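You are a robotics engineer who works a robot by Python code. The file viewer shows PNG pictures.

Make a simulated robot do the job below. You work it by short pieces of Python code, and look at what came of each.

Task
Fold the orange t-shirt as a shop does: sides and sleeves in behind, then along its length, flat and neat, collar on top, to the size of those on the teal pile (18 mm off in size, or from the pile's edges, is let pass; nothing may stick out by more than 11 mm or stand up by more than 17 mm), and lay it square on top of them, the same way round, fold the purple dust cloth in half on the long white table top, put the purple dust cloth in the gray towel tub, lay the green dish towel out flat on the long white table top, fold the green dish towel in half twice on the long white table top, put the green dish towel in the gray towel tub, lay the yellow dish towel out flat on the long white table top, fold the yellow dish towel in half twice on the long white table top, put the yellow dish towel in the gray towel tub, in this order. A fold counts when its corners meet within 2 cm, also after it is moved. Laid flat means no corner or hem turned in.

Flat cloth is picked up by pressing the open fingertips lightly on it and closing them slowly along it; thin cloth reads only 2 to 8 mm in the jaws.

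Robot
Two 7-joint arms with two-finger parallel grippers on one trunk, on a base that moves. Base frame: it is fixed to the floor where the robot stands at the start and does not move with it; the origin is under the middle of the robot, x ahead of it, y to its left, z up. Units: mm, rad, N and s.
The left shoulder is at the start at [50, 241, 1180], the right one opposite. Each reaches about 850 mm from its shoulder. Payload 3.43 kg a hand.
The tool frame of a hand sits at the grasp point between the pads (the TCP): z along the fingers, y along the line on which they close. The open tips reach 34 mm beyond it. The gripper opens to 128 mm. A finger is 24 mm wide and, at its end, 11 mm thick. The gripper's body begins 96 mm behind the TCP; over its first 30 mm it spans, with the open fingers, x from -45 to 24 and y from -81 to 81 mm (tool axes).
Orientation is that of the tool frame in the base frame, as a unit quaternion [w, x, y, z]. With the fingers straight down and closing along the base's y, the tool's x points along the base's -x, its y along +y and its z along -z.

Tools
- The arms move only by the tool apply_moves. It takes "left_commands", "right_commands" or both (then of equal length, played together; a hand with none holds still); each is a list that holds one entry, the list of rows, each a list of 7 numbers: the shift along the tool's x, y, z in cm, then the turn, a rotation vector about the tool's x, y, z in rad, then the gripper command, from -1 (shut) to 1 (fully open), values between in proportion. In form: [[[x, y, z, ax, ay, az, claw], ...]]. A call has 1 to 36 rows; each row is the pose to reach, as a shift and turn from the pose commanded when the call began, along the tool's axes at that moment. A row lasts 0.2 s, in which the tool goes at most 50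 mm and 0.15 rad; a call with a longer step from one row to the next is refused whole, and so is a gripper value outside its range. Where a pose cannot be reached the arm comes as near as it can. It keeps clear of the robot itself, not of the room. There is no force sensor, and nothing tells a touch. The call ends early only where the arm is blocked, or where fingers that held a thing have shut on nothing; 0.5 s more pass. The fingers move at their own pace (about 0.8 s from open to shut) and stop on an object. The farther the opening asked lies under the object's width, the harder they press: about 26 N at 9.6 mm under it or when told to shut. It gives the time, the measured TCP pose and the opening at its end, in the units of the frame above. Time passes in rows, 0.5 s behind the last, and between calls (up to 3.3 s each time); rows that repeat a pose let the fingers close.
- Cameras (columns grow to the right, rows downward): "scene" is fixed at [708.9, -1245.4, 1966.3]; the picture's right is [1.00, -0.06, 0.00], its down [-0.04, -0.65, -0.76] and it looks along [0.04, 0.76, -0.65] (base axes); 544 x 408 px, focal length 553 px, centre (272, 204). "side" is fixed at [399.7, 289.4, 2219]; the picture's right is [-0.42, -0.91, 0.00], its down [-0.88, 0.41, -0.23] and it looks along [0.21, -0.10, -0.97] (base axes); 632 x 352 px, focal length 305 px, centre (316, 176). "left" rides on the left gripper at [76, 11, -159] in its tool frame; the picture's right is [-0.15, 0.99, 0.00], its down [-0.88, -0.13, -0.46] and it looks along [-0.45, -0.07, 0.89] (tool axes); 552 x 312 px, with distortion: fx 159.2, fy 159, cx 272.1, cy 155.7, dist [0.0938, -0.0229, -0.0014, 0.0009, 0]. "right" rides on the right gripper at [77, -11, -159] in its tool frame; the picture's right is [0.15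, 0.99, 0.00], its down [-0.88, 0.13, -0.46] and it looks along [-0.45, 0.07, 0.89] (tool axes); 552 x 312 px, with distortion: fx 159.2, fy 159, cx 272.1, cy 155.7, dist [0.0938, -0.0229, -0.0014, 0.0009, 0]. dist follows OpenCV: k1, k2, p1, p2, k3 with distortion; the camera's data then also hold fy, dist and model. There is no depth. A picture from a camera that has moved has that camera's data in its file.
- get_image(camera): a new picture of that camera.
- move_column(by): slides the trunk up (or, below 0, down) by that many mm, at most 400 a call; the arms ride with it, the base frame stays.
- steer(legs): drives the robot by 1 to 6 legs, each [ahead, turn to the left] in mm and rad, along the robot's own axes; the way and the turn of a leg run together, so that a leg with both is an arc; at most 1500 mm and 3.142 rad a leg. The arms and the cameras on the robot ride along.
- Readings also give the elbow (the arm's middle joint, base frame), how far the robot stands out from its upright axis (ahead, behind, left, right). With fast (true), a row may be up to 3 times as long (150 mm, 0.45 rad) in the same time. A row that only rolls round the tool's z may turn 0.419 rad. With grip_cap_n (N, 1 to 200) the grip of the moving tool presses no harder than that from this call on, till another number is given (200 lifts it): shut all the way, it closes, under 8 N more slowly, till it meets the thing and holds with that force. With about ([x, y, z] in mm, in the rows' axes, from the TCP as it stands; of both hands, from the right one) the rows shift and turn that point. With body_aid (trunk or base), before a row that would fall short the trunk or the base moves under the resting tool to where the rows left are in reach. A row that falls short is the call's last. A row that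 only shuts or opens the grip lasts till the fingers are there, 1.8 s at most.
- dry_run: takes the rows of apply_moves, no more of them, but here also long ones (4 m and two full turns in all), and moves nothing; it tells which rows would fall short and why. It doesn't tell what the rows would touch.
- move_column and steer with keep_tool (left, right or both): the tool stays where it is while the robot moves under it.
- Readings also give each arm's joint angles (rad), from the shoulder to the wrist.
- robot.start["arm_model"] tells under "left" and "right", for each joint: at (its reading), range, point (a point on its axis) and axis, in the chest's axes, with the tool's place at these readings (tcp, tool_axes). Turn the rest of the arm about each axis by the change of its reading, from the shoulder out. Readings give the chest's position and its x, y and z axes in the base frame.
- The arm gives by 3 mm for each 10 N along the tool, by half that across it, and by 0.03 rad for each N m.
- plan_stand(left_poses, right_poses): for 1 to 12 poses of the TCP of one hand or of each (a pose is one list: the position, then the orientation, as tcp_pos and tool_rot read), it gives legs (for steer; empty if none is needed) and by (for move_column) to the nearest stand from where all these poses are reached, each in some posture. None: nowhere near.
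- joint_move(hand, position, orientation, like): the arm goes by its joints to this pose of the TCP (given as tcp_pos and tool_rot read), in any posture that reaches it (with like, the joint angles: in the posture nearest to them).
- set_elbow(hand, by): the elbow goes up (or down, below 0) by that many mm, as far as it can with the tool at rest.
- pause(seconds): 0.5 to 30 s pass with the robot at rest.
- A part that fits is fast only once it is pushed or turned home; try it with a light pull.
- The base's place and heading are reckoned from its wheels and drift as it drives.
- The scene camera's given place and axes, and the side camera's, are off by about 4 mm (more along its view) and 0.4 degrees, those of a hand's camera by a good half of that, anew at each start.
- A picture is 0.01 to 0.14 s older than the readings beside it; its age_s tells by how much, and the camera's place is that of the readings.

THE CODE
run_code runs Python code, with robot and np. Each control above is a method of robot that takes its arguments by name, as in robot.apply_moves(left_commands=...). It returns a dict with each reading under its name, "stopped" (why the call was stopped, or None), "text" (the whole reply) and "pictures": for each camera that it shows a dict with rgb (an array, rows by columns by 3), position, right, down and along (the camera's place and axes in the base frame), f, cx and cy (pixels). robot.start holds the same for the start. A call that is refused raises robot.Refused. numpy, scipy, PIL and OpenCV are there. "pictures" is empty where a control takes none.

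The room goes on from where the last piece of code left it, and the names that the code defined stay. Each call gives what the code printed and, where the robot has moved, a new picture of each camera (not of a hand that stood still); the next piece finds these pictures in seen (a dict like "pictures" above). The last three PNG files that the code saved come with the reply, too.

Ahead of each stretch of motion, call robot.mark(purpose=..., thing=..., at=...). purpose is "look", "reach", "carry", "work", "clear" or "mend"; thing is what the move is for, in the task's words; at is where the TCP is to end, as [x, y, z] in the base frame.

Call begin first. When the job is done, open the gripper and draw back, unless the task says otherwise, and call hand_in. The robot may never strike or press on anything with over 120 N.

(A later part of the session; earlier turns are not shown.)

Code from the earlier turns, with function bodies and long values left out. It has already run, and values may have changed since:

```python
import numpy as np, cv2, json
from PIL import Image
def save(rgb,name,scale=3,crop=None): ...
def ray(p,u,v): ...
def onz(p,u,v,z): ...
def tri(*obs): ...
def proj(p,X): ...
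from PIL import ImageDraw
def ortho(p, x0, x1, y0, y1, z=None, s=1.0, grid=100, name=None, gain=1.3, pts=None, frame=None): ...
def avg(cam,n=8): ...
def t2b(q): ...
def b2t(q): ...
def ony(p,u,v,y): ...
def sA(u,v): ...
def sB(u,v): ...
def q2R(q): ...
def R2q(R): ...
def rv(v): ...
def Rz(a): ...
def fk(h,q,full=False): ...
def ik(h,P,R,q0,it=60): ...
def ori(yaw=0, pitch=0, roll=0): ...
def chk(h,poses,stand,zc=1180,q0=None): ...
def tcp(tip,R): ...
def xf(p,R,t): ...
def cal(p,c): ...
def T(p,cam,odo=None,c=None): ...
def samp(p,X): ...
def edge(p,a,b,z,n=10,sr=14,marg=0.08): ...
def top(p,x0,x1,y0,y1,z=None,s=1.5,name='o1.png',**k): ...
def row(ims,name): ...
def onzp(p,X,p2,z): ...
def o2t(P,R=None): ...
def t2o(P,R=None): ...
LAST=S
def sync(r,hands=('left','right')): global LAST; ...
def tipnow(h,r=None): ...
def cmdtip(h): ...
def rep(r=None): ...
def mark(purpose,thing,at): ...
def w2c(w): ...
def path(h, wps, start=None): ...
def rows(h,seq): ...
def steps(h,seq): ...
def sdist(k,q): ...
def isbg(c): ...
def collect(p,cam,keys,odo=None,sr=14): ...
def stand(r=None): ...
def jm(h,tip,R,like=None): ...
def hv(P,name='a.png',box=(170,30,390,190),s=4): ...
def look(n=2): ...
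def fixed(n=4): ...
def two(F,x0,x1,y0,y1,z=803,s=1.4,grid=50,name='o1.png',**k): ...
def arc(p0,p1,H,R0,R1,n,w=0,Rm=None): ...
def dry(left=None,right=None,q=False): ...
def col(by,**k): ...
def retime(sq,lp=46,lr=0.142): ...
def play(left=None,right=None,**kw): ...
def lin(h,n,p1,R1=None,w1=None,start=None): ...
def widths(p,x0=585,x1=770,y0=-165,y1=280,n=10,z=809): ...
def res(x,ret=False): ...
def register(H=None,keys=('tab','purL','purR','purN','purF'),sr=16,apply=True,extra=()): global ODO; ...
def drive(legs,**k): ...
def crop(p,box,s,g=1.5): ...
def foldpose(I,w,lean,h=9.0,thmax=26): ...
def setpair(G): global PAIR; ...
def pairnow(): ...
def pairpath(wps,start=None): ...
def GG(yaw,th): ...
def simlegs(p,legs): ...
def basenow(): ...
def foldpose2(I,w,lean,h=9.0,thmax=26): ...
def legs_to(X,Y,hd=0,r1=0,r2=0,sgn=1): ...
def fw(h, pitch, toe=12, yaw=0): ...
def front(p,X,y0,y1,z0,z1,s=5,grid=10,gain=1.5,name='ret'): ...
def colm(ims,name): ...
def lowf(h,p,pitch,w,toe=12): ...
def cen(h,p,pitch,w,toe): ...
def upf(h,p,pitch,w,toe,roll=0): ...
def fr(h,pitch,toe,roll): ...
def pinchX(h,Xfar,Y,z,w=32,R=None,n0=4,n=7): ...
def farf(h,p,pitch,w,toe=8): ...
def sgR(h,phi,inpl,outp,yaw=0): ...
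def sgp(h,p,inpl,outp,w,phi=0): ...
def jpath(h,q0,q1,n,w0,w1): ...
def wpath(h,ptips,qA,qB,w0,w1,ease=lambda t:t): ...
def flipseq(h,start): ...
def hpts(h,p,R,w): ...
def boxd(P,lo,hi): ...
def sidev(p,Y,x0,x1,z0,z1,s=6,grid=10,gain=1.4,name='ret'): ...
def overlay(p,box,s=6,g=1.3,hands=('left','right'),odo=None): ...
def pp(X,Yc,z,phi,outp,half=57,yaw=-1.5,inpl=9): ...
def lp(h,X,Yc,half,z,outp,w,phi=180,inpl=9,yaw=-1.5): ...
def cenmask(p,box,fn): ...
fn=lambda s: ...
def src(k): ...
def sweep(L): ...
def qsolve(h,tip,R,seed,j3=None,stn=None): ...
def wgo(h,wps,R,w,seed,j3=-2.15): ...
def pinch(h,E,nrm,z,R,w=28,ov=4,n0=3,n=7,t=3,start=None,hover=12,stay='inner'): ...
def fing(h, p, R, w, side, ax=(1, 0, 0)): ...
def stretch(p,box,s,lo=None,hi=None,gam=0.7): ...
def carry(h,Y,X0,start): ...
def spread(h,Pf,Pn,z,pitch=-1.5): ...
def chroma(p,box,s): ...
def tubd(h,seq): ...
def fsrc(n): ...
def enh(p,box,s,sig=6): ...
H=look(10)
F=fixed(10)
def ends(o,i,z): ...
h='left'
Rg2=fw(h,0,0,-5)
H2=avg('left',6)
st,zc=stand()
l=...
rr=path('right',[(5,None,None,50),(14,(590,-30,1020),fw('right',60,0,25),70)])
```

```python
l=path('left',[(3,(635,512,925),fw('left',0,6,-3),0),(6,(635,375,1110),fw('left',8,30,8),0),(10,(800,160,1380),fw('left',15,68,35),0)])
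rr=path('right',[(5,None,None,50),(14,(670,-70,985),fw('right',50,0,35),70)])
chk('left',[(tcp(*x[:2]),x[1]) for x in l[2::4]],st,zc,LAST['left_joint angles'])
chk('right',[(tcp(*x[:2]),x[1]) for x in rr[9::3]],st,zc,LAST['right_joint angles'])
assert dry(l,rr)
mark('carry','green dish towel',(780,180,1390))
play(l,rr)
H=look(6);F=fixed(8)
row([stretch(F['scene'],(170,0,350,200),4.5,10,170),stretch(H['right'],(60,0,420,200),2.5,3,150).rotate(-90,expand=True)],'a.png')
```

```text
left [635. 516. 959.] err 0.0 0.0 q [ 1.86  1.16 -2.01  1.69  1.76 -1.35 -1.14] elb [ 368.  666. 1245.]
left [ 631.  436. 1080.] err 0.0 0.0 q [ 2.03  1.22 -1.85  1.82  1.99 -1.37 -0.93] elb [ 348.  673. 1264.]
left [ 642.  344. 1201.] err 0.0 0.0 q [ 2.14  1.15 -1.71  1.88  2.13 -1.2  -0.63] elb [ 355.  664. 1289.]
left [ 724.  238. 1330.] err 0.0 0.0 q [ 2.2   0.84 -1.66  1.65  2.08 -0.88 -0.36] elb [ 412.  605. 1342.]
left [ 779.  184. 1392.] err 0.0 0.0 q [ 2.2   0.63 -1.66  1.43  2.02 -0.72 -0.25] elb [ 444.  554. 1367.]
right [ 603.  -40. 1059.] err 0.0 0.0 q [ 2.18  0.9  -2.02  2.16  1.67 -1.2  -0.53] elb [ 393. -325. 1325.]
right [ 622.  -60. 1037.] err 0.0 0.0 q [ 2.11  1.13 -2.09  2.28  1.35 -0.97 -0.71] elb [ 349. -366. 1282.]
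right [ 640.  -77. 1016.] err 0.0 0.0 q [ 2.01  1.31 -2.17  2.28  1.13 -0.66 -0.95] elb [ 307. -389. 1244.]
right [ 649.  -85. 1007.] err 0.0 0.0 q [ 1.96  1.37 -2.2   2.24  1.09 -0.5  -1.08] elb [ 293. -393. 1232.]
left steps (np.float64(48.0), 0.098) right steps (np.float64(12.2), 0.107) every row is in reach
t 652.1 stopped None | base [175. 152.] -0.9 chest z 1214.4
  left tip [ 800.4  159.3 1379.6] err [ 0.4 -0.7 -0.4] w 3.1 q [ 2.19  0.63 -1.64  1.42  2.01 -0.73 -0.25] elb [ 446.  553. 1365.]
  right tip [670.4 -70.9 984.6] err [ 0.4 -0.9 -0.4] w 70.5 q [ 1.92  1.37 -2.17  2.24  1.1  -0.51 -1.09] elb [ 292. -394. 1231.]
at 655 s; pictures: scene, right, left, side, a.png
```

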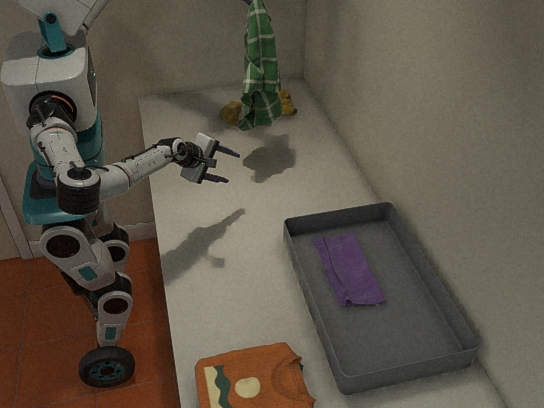

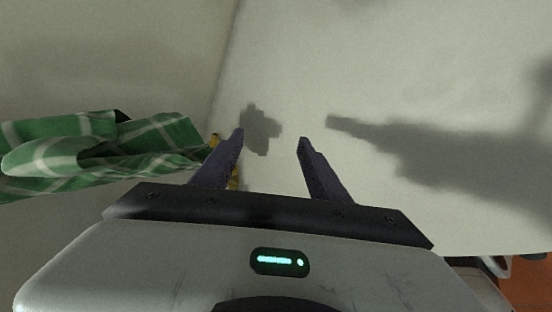

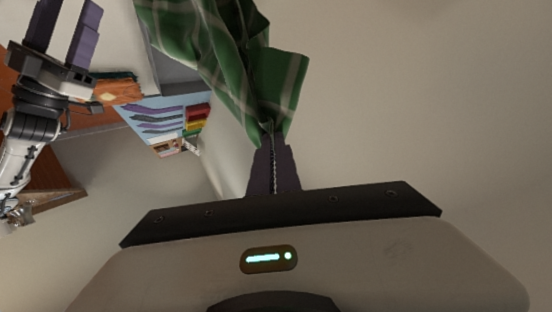

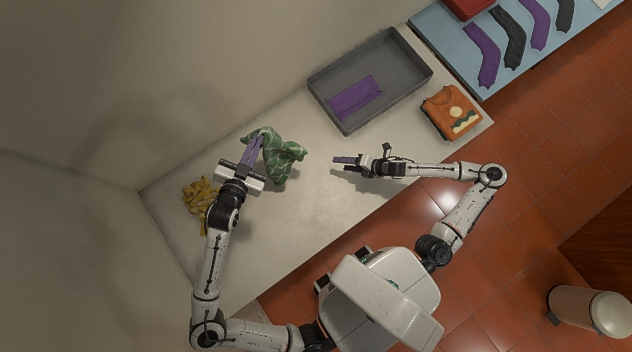

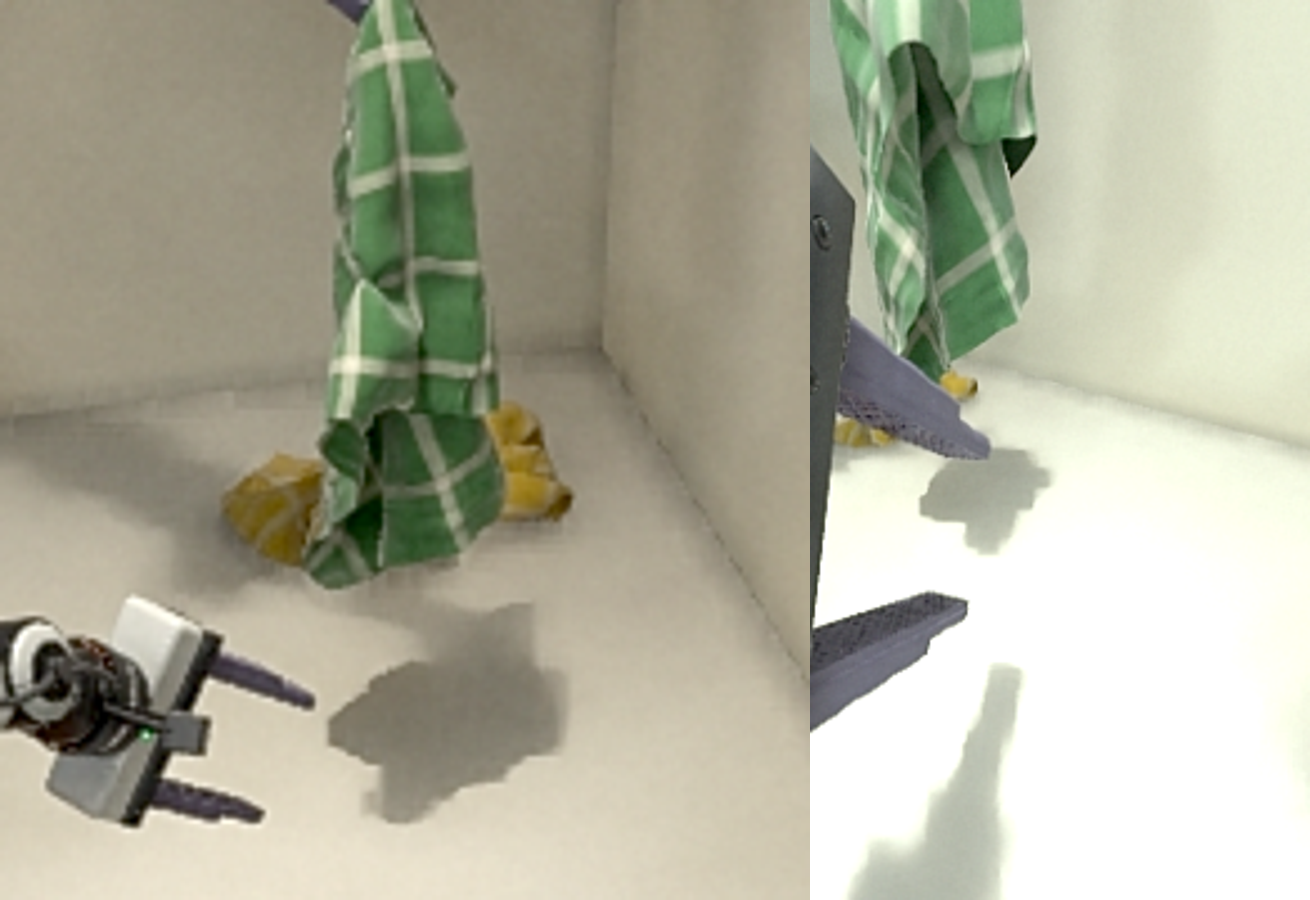

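```python
def vcam(p,C,half=(130,220),s=2.5,gain=2.0,gam=0.8,pts=(),grid=50):
    # virtual pinhole view from camera p toward point C, upright; returns image and pixel->(u,v) map
    o=np.array(p['position'],float);C=np.array(C,float);a=(C-o)/np.linalg.norm(C-o)
    up=np.array([0,0,1.]) if abs(a[2])<0.93 else np.array([1.,0,0])
    r=np.cross(a,up);r/=np.linalg.norm(r);d=np.cross(a,r)
    xs=np.arange(-half[0],half[0],1/s);ys=np.arange(-half[1],half[1],1/s);X,Y=np.meshgrid(xs,ys)
    u,v=proj(p,C+X[...,None]*r+Y[...,None]*d)
    im=cv2.remap(p['rgb'],(u-0.5).astype(np.float32),(v-0.5).astype(np.float32),cv2.INTER_CUBIC)
    I=Image.fromarray((255*np.clip(im/255.*gain,0,1)**gam).astype(np.uint8));dr=ImageDraw.Draw(I,'RGBA')
    for k in range(0,I.width,100): dr.line([(k,0),(k,8)],fill=(255,0,0,255));dr.text((k+2,8),str(k),fill=(255,0,0,255))
    for k in range(0,I.height,100): dr.line([(0,k),(8,k)],fill=(255,0,0,255));dr.text((10,k),str(k),fill=(255,0,0,255))
    for i,q in enumerate(pts):
        w=np.array(q,float)-o;w=o+w*np.linalg.norm(C-o)/(w@a)-C;x,y=(w@r+half[0])*s,(w@d+half[1])*s
        dr.ellipse([x-4,y-4,x+4,y+4],outline=(255,0,255,255));dr.text((x+5,y),str(i),fill=(255,0,255,255))
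    def px(x,y):
        u,v=proj(p,C+(x/s-half[0])*r+(y/s-half[1])*d);return (p,float(u),float(v))
    return I,px
H=look(12);F=fixed(16);HT={h:T(H[h],h) for h in H}
C=(800,150,1150)
V={k:vcam(p,C,half=(120,220),s=2.6,gain=g) for k,p,g in(('scene',F['scene'],2.3),('right',HT['right'],2.0))}
V['side']=vcam(F['side'],(800,150,1100),half=(140,160),s=2.6,gain=2.0)
row([V[k][0] for k in V],'a.png')
stretch(H['left'],(120,0,340,170),5,3,130).save('b.png')
```

```text
at 655 s; pictures: a.png, b.png
```

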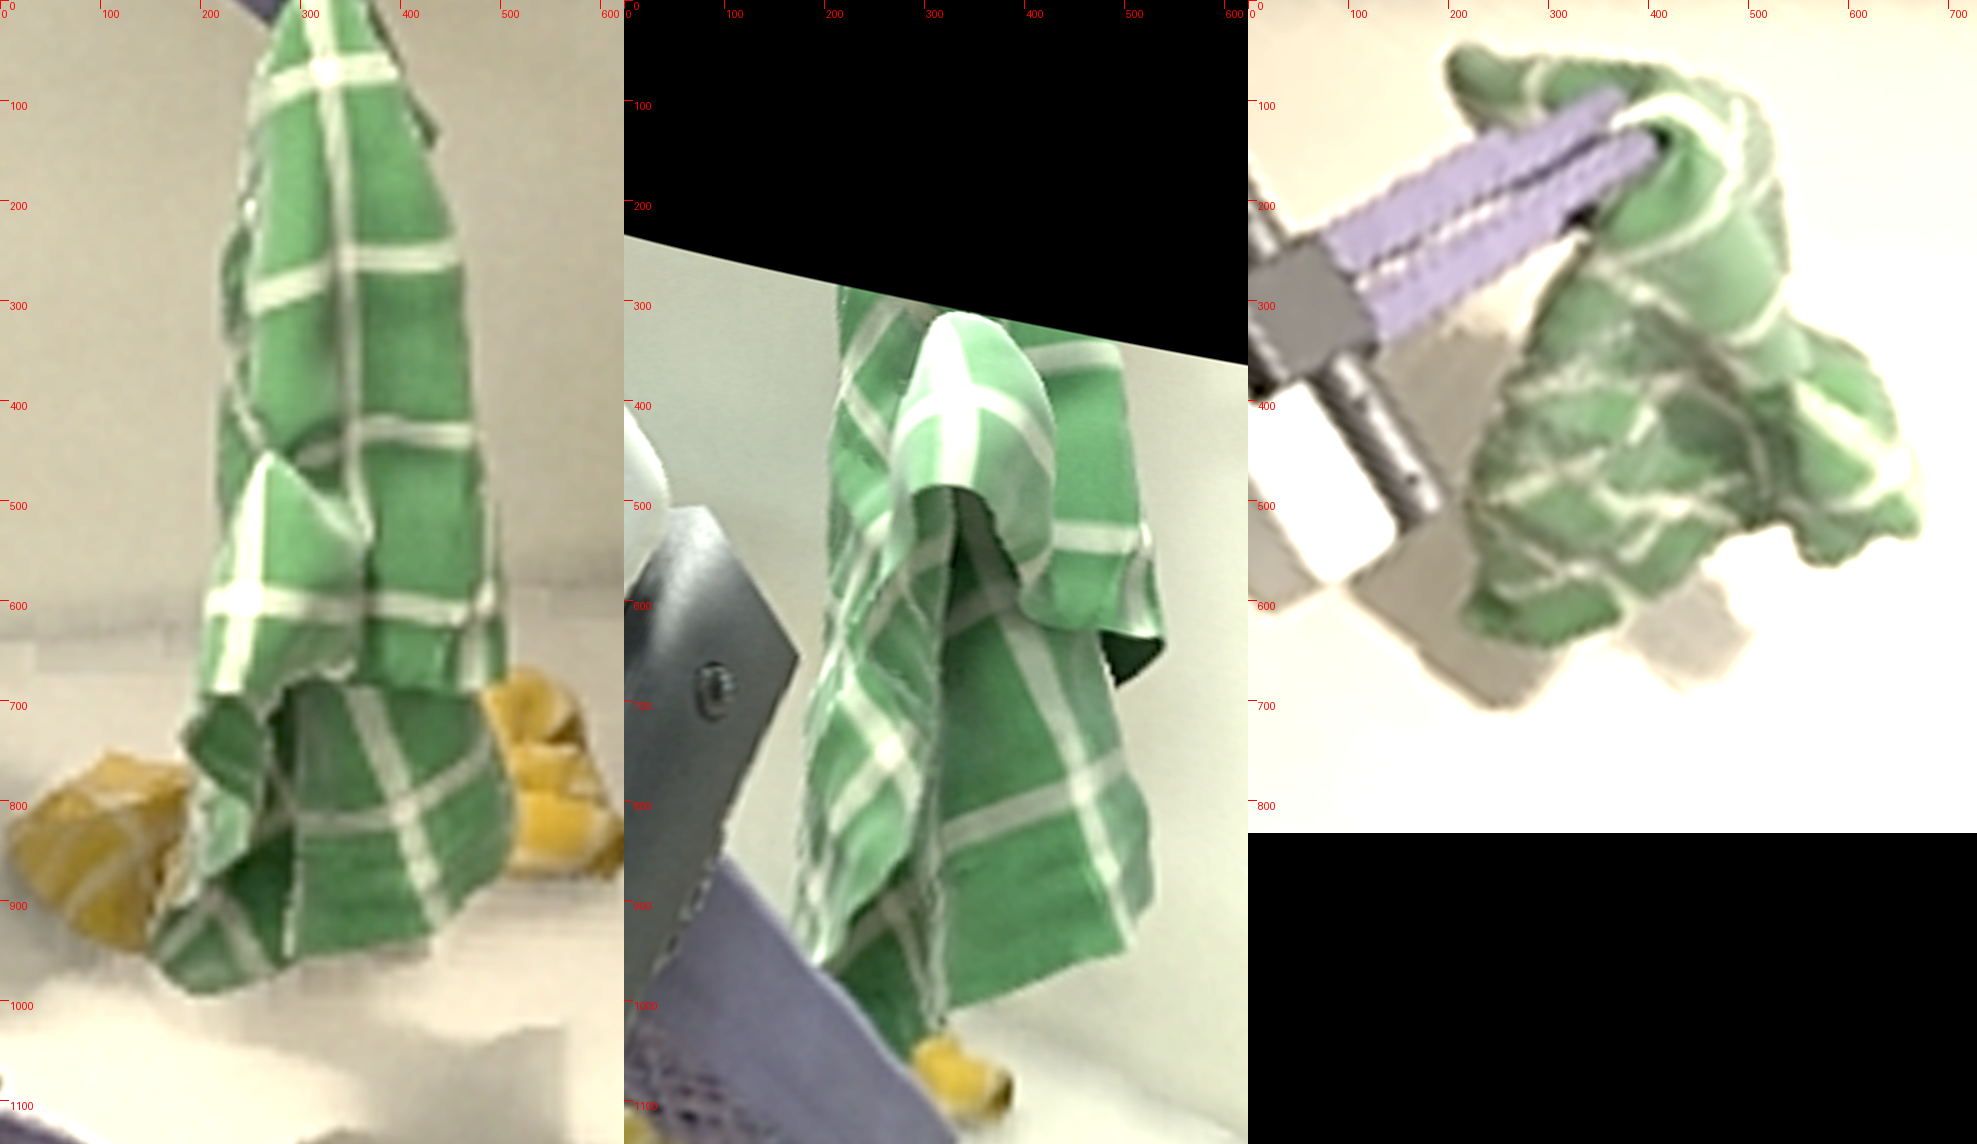

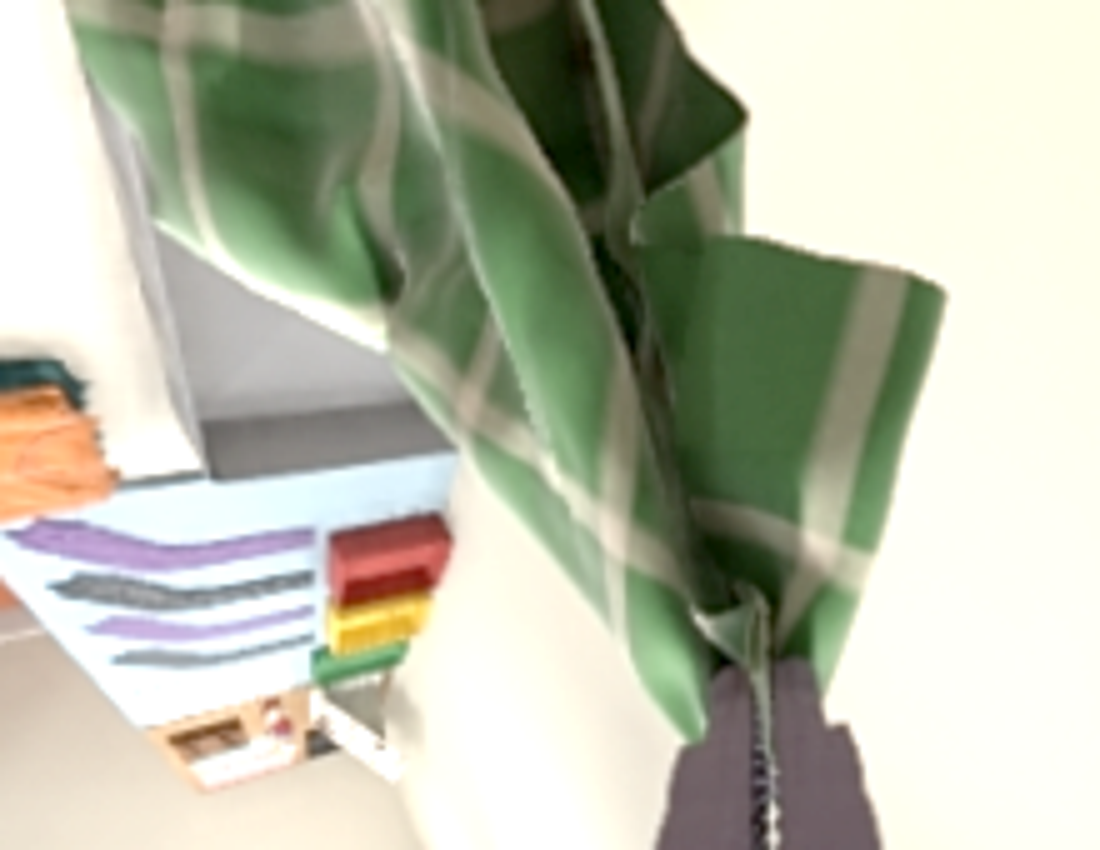

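```python
S_=V['scene'][1];R_=V['right'][1];D_=V['side'][1]
for nm,a,b in [('nose hem',(235,692),(945-624,485)),('nose top',(265,452),(955-624,312)),('panel right',(505,680),(1165-624,640)),('low stripe end',(440,935),(1130-624,950)),('cross',(405,812),(1080-624,785)),('low crease',(292,958),(940-624,1010)),('cup cross',(212,895),(895-624,912)),('left flap',(190,890),(820-624,962))]:
    print(nm,*[np.round(x) for x in tri(S_(*a),R_(*b))])
for Y in (150,190,230): 
    o,d=ray(*S_(205,995));print(Y,(o+d*(Y-o[1])/d[1]).round())
for z in (950,1000):
    print(z,[onz(*D_(x-1248,y),z).round() for x,y in((1465,615),(1530,645),(1460,55),(1915,530),(1830,562))])
top(F['side'],650,1000,20,330,z=801,s=3,name='a.png',grid=50,gain=1.5)
row([top(F['scene'],680,1000,-20,330,z=801,s=2.5,name='ret',grid=50,gain=1.9),top(HT['right'],680,1000,-20,330,z=801,s=2.5,name='ret',grid=50,gain=1.4)],'b.png')
```

```text
nose hem [ 746.   43. 1164.] [2. 2.]
nose top [ 772.   91. 1232.] [3. 3.]
panel right [ 864.   94. 1124.] [1. 1.]
low stripe end [ 837.   83. 1020.] [2. 2.]
cross [ 824.   91. 1074.] [0. 0.]
low crease [784. 118. 997.] [1. 1.]
cup cross [ 752.   96. 1040.] [4. 4.]
left flap [ 752.  151. 1011.] [2. 2.]
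150 [756. 150. 962.]
190 [763. 190. 936.]
230 [771. 230. 909.]
950 [array([757., 204., 950.]), array([745., 177., 950.]), array([1017.,  210.,  950.]), array([798.,  10., 950.]), array([783.,  48., 950.])]
1000 [array([ 745.,  205., 1000.]), array([ 733.,  178., 1000.]), array([ 995.,  211., 1000.]), array([ 784.,   18., 1000.]), array([ 770.,   54., 1000.])]
at 655 s; pictures: a.png, b.png
```

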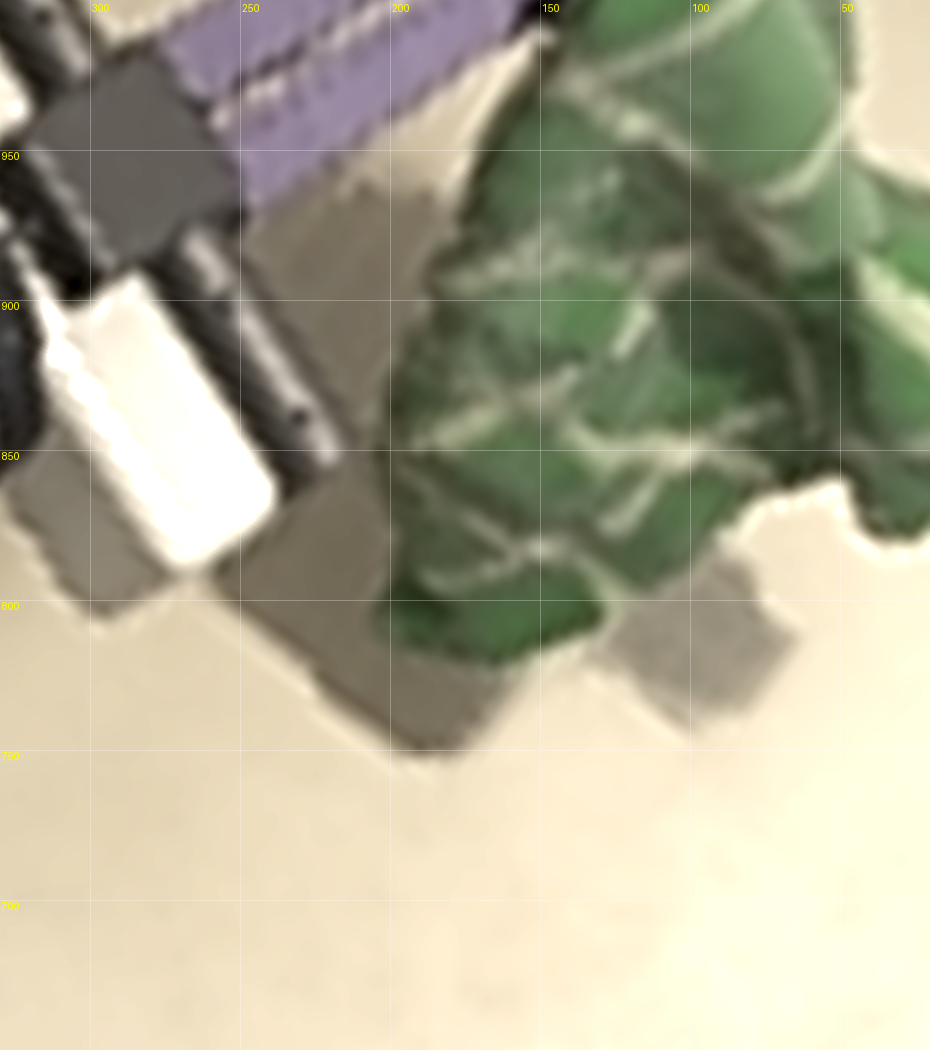

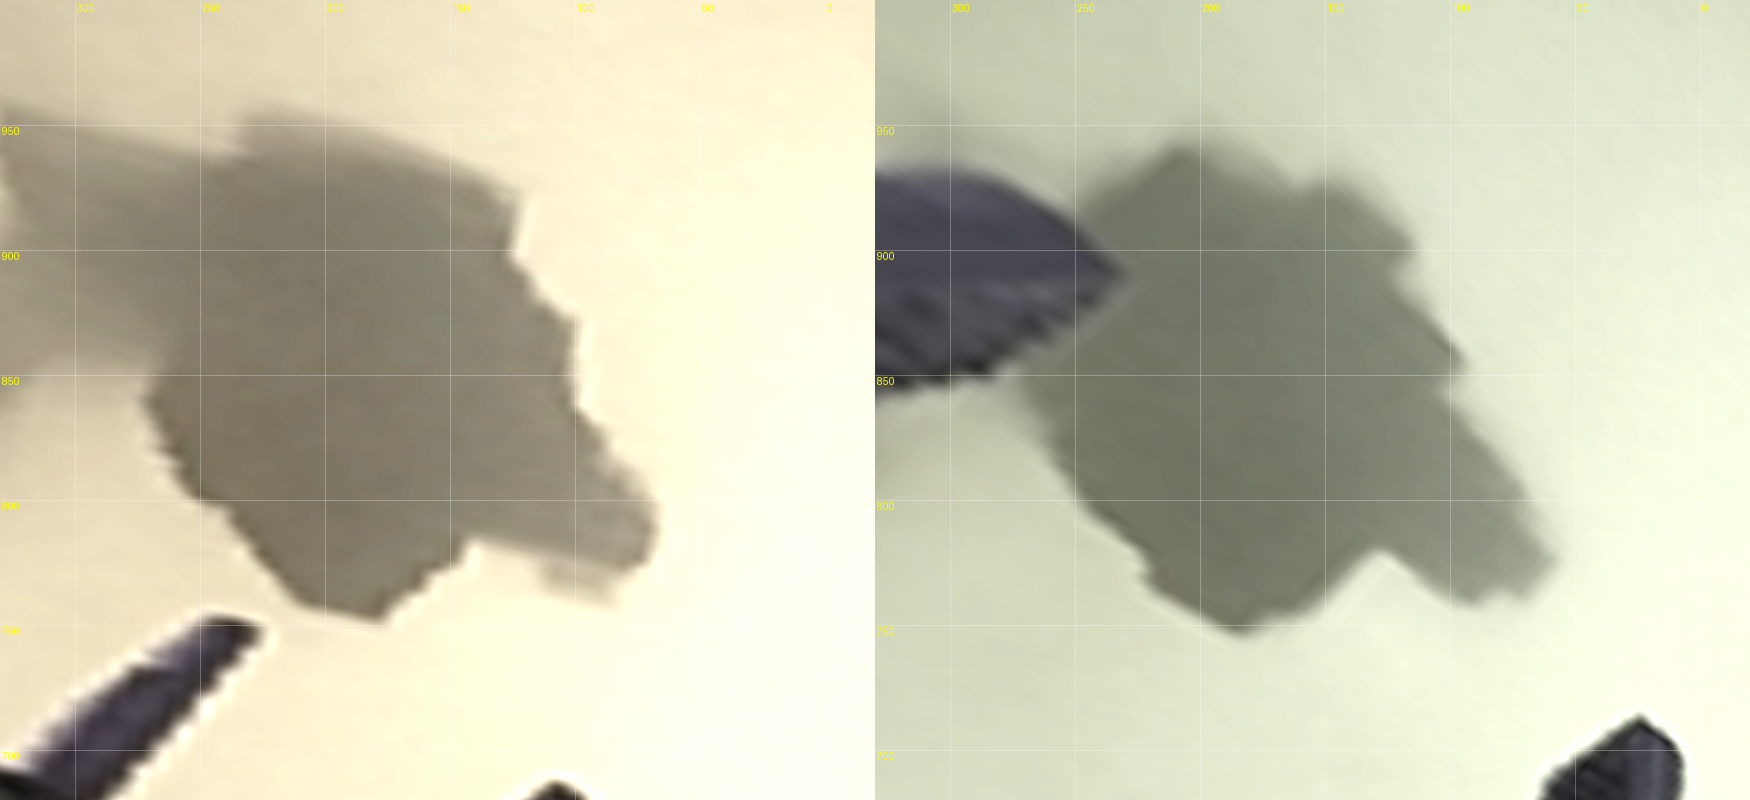

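```python
def hz(az,el=0,roll=0):
    # fingers point to azimuth az (deg from +X toward +Y), el deg below level; roll 0: camera on top, jaws close horizontally; roll>0 turns about the fingers
    a,e=np.radians(az),np.radians(el);z=np.array([np.cos(a)*np.cos(e),np.sin(a)*np.cos(e),-np.sin(e)])
    x=np.array([np.cos(a)*np.sin(e),np.sin(a)*np.sin(e),np.cos(e)])
    return np.c_[x,np.cross(z,x),z]@Rz(np.radians(roll))
def desc(R):
    z=R[:,2];az=np.degrees(np.arctan2(z[1],z[0]));el=np.degrees(np.arcsin(-z[2]));M=hz(az,el).T@R
    return np.round([az,el,np.degrees(np.arctan2(M[1,0],M[0,0]))],1)
print(desc(cmdtip('left')[1]),desc(cmdtip('right')[1]))
st,zc=stand()
for roll in (0,180):
    rr=path('right',[(12,(665,85,975),hz(38,8,roll),60)])
    chk('right',[(tcp(*x[:2]),x[1]) for x in rr[1::2]],st,zc,LAST['right_joint angles'])
    dry(None,rr)
```

```text
[ -49.    21.2 -163.9] [35. 40. 90.]
right [ 647.  -73. 1005.] err 0.0 0.0 q [ 1.88  1.35 -2.16  2.29  0.85 -0.5  -0.98] elb [ 299. -392. 1229.]
right [ 644.  -44. 1000.] err 0.0 0.0 q [ 1.72  1.29 -2.1   2.36  0.31 -0.57 -0.78] elb [ 319. -386. 1219.]
right [640.  -8. 993.] err 0.0 0.0 q [ 1.53  1.18 -2.08  2.38 -0.21 -0.7  -0.76] elb [ 350. -374. 1199.]
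right [638.  27. 986.] err 0.0 0.0 q [ 1.41  1.06 -2.1   2.32 -0.58 -0.79 -0.87] elb [ 379. -357. 1178.]
right [638.  54. 982.] err 0.0 0.0 q [ 1.36  0.98 -2.13  2.25 -0.81 -0.81 -0.99] elb [ 398. -342. 1165.]
right [638.  64. 980.] err 0.0 0.0 q [ 1.36  0.94 -2.14  2.21 -0.89 -0.81 -1.03] elb [ 406. -336. 1162.]
right steps (np.float64(19.0), 0.207) every row is in reach
right [ 648.  -75. 1005.] err 0.0 0.0 q [ 1.89  1.36 -2.16  2.24  1.08 -0.45 -0.97] elb [ 296. -393. 1229.]
right [ 647.  -49. 1001.] err 0.0 0.0 q [ 1.75  1.34 -2.1   2.23  0.92 -0.31 -0.58] elb [ 304. -391. 1220.]
right [645. -14. 994.] err 0.1 0.0 q [ 1.23  1.31 -1.67  2.23  0.39 -0.24  0.18] elb [ 310. -387. 1179.]
right [642.  23. 987.] err 0.0 0.0 q [ 0.63  1.17 -1.15  2.23 -0.08 -0.29  0.78] elb [ 304. -372. 1108.]
right [640.  52. 982.] err 0.0 0.0 q [ 0.33  0.98 -0.91  2.22 -0.27 -0.35  1.02] elb [ 288. -342. 1043.]
right [638.  64. 980.] err 0.0 0.0 q [ 0.24  0.89 -0.85  2.21 -0.33 -0.37  1.08] elb [ 278. -323. 1016.]
right steps (np.float64(19.0), 0.201) every row is in reach
at 655 s; pictures: scene, side
```

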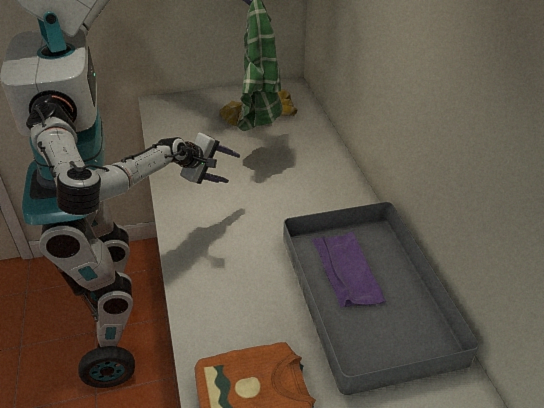

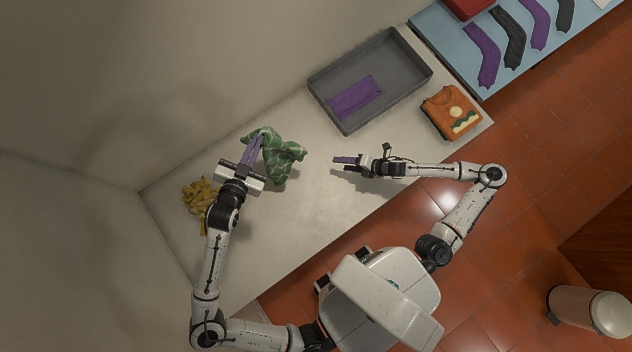

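```python
rr=path('right',[(14,(668,92,950),hz(40,4,0),60)])
assert dry(None,rr)
mark('reach','green dish towel corner',(642,70,952))
play(None,rr)
H=look(12);F=fixed(12);HT={h:T(H[h],h) for h in H}
C=(760,170,1000)
V={k:vcam(p,C,half=(100,120),s=4,gain=g) for k,p,g in(('right',HT['right'],2.3),('scene',F['scene'],2.3))}
row([V[k][0] for k in V],'a.png')
```

```text
right steps (np.float64(17.6), 0.181) every row is in reach
t 658.2 stopped None | base [175. 152.] -0.9 chest z 1213.4
  left tip [ 800.2  159.4 1379.5] err [ 0.2 -0.6 -0.5] w 3.1 q [ 2.19  0.63 -1.64  1.42  2.01 -0.73 -0.26] elb [ 446.  553. 1365.]
  right tip [668.4  91.4 949.5] err [ 0.4 -0.6 -0.5] w 60.4 q [ 1.22  0.9  -2.1   2.08 -1.14 -0.82 -0.87] elb [ 407. -327. 1133.]
at 658 s; pictures: scene, right, side, a.png
```

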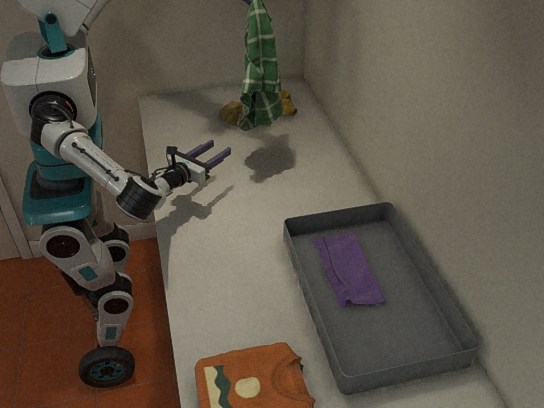

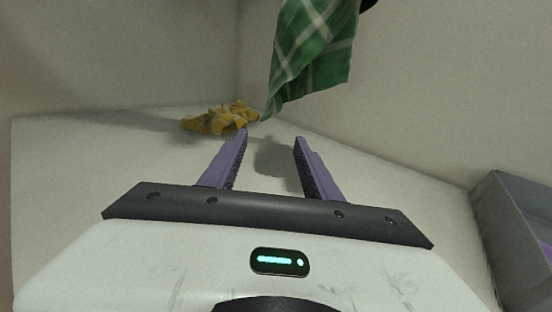

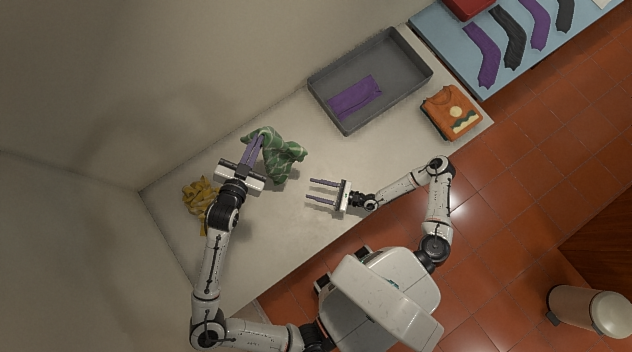

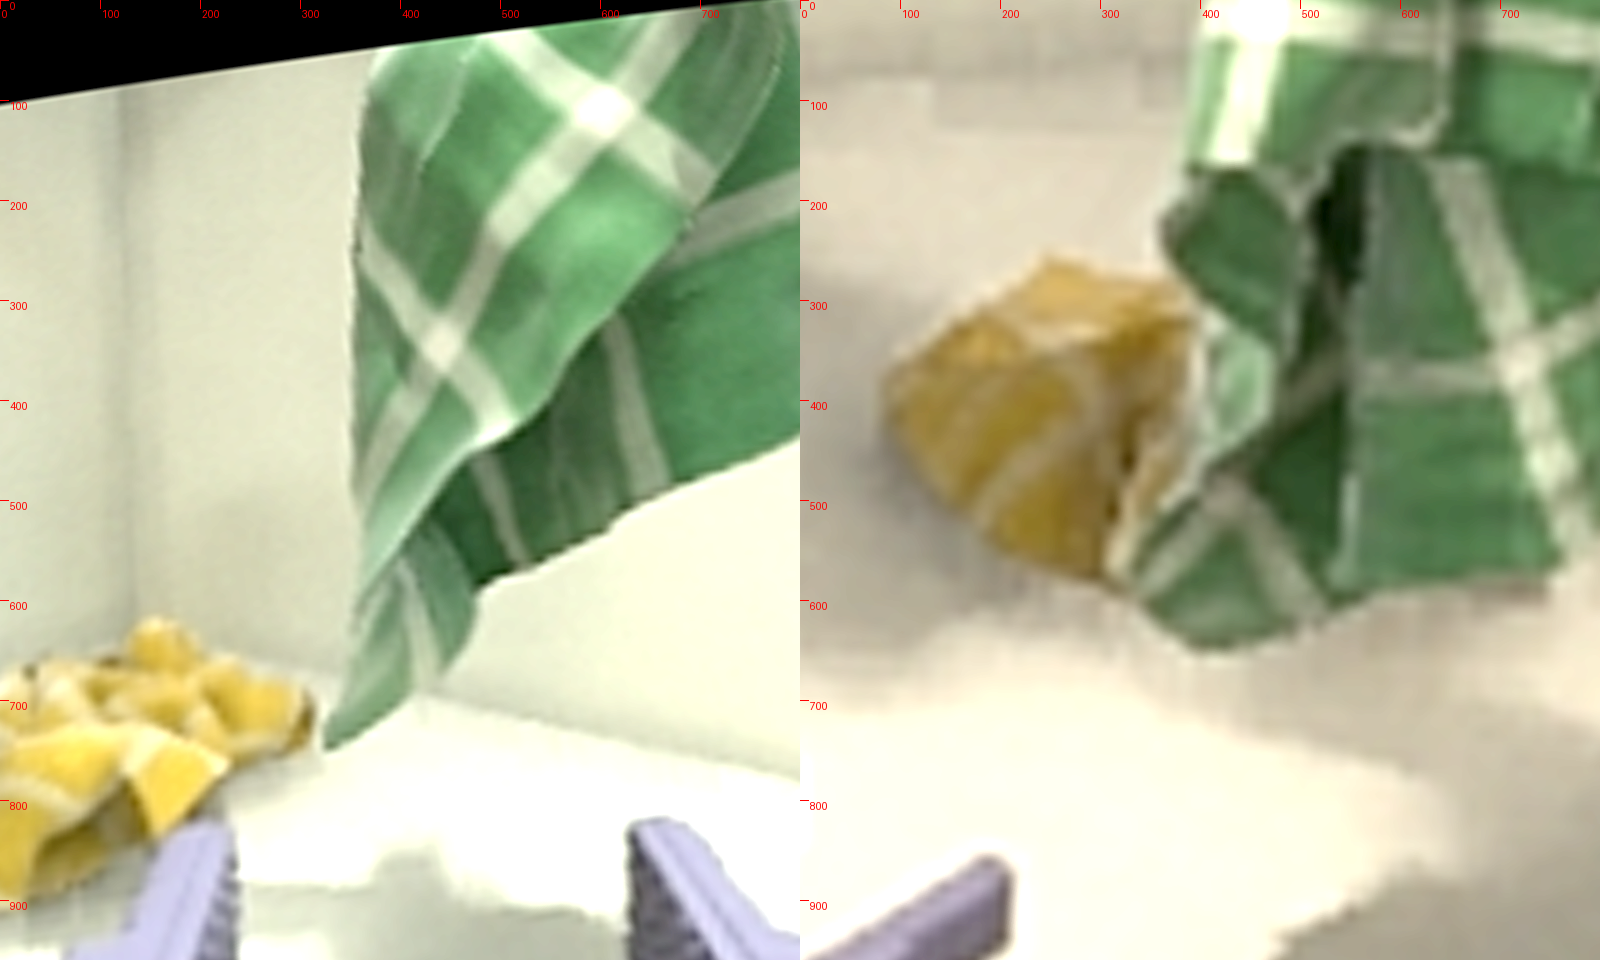

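```python
S_=V['scene'][1];R_=V['right'][1]
P={}
for nm,a,b in [('tip',(410,648),(325,750)),('far stripe end',(525,605),(425,690)),('near stripe end',(335,598),(357,610)),('cross',(425,490),(402,562)),('hem up',(322,540),(375,560)),('cross2',(400,330),(600,108))]:
    P[nm],e=tri(S_(*a),R_(*b));print(nm,P[nm].round(),e)
I,_=vcam(F['side'],(760,170,960),half=(90,90),s=5,gain=2.0,pts=list(P.values()))
I2,_=vcam(F['scene'],(760,170,960),half=(90,90),s=5,gain=2.6,pts=list(P.values()))
row([I,I2],'a.png')
```

```text
tip [770. 207. 922.] [2.7, 2.7]
far stripe end [799. 195. 937.] [5.0, 5.0]
near stripe end [743. 169. 969.] [1.2, 1.2]
cross [771. 183. 981.] [6.3, 6.3]
hem up [740. 164. 986.] [2.7, 2.7]
cross2 [ 748.  108. 1082.] [0.6, 0.6]
at 658 s; pictures: a.png
```

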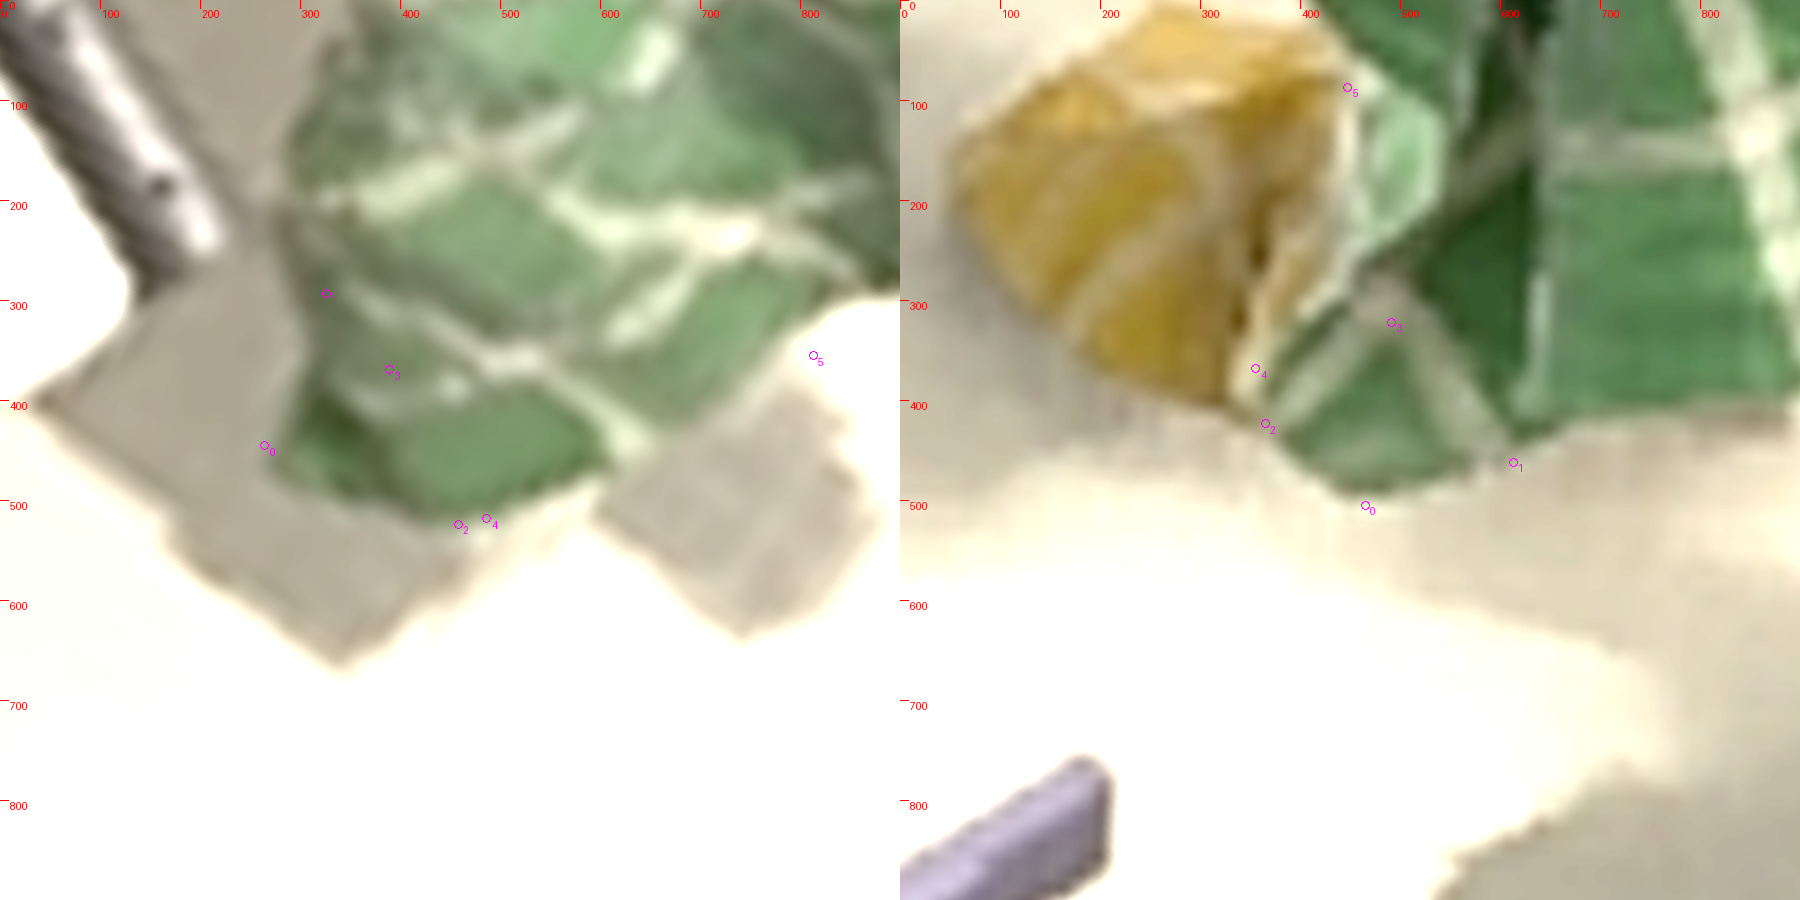

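```python
RL0=cmdtip('left')[1]
l=path('left',[(12,(825,150,1450),Rz(np.radians(40))@RL0,0)])
Rq=hz(28,-12,35);tg=np.array([797,165,1012.])
rr=path('right',[(12,tg-95*Rq[:,2],Rq,60)])
chk('left',[(tcp(*x[:2]),x[1]) for x in l[5::6]],st,zc,LAST['left_joint angles'])
chk('right',[(tcp(*x[:2]),x[1]) for x in rr[3::4]+[(tg,Rq)]],st,zc,LAST['right_joint angles'])
assert dry(l,rr)
mark('reach','green dish towel corner',tg-34*Rq[:,2])
play(l,rr)
import time
for i in range(3):
    H=look(6)
F=fixed(10);H=look(8);HT={h:T(H[h],h) for h in H};print(H['right']['sd'])
C=(780,165,1030)
V={k:vcam(p,C,half=(80,90),s=4,gain=g) for k,p,g in(('right',HT['right'],2.3),('scene',F['scene'],2.5),('side',F['side'],2.3))}
row([V[k][0] for k in V],'a.png')
```

```text
left [ 785.  170. 1427.] err 0.0 0.0 q [ 2.47  0.45 -1.9   1.44  1.69 -0.73  0.41] elb [ 413.  506. 1435.]
left [ 794.  155. 1462.] err 0.0 0.0 q [ 2.59  0.16 -2.    1.22  1.62 -0.96  0.74] elb [ 398.  420. 1473.]
right [653.  79. 960.] err 0.0 0.0 q [ 1.15  0.85 -2.04  2.03 -1.17 -0.9  -0.72] elb [ 414. -315. 1117.]
right [674.  96. 976.] err 0.0 0.0 q [ 1.05  0.72 -1.93  1.93 -1.19 -1.05 -0.47] elb [ 426. -286. 1086.]
right [686. 106. 985.] err 0.0 0.0 q [ 1.    0.65 -1.87  1.88 -1.18 -1.12 -0.36] elb [ 432. -267. 1069.]
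right [ 768.  149. 1005.] err 0.0 0.0 q [ 1.09  0.47 -1.79  1.62 -1.06 -0.98 -0.31] elb [ 470. -217. 1078.]
left steps (np.float64(9.6), 0.086) right steps (np.float64(8.1), 0.085) every row is in reach
t 661.0 stopped None | base [175. 152.] -0.9 chest z 1214.3
  left tip [ 825.2  149.3 1449.9] err [ 0.2 -0.7 -0.1] w 3.1 q [ 2.57  0.17 -1.97  1.22  1.6  -0.98  0.73] elb [ 403.  422. 1469.]
  right tip [715.5 121.3 992.6] err [ 0.5 -0.1  0.3] w 60.4 q [ 1.    0.65 -1.87  1.88 -1.17 -1.12 -0.37] elb [ 432. -267. 1069.]
7.430558402586436
at 662 s; pictures: scene, right, left, side, a.png
```

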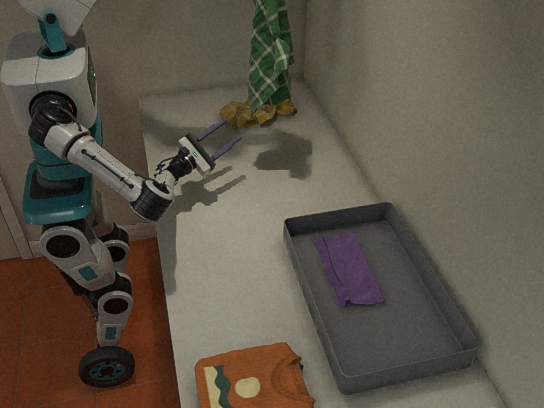

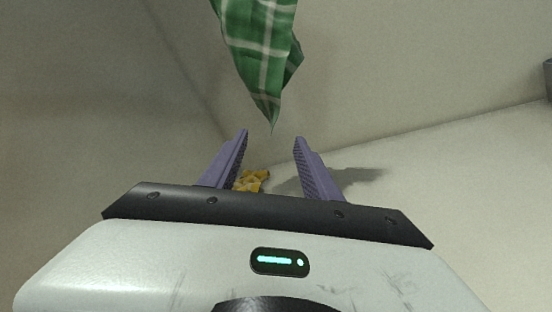

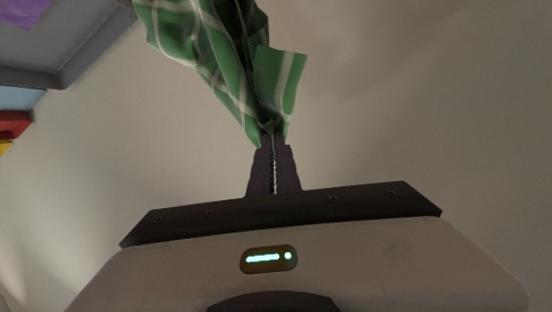

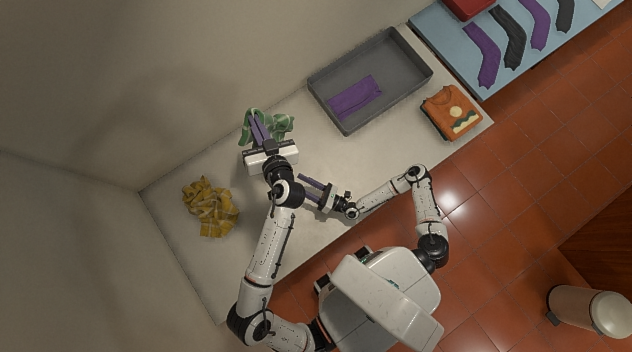

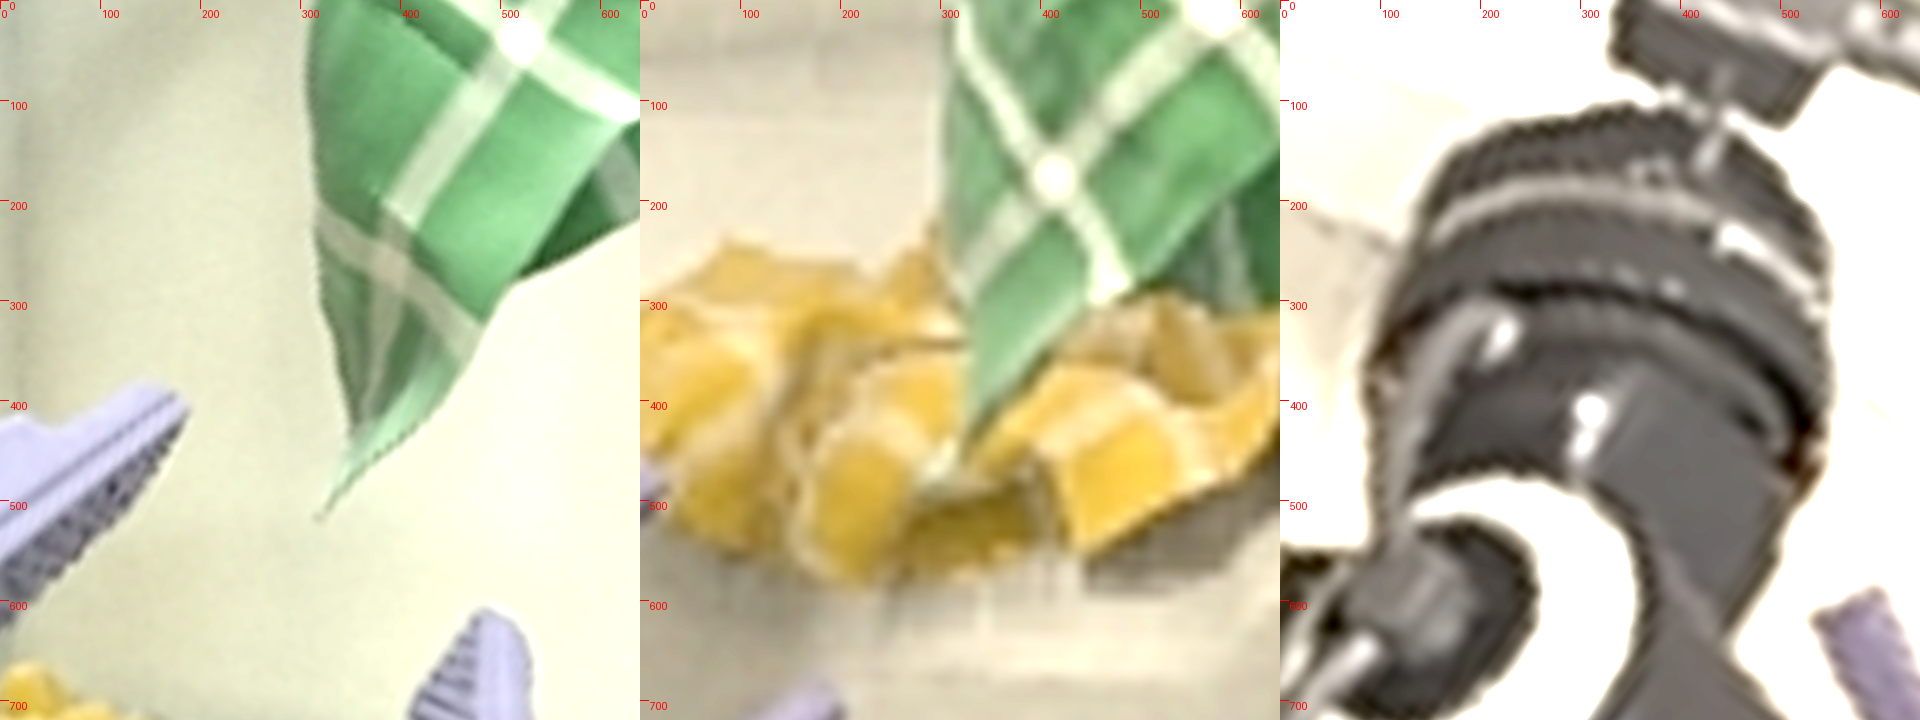

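```python
S_=V['scene'][1];R_=V['right'][1]
P={}
for nm,a,b in [('tip',(275,492),(318,520)),('cross',(413,178),(395,268)),('cross2',(578,12),(523,42)),('stripe2 end',(470,290),(470,348)),('kink',(325,450),(362,440))]:
    P[nm],e=tri(S_(*a),R_(*b));print(nm,P[nm].round(),e,'tool',(Rq.T@(P[nm]-cmdtip('right')[0])).round())
row([vcam(F['scene'],(780,165,1000),half=(45,45),s=9,gain=2.8)[0],vcam(HT['right'],(780,165,1010),half=(45,45),s=9,gain=2.3)[0]],'a.png')
```

```text
tip [768. 159. 994.] [2.6, 2.6] tool [-15.   0.  63.]
cross [ 811.  172. 1065.] [11.0, 11.0] tool [ 40. -27. 121.]
cross2 [ 843.  145. 1127.] [6.1, 6.1] tool [109. -28. 150.]
stripe2 end [ 820.  153. 1042.] [10.4, 10.4] tool [ 34.   3. 116.]
kink [ 779.  152. 1011.] [0.7, 0.7] tool [ 5.  0. 73.]
at 662 s; pictures: a.png
```

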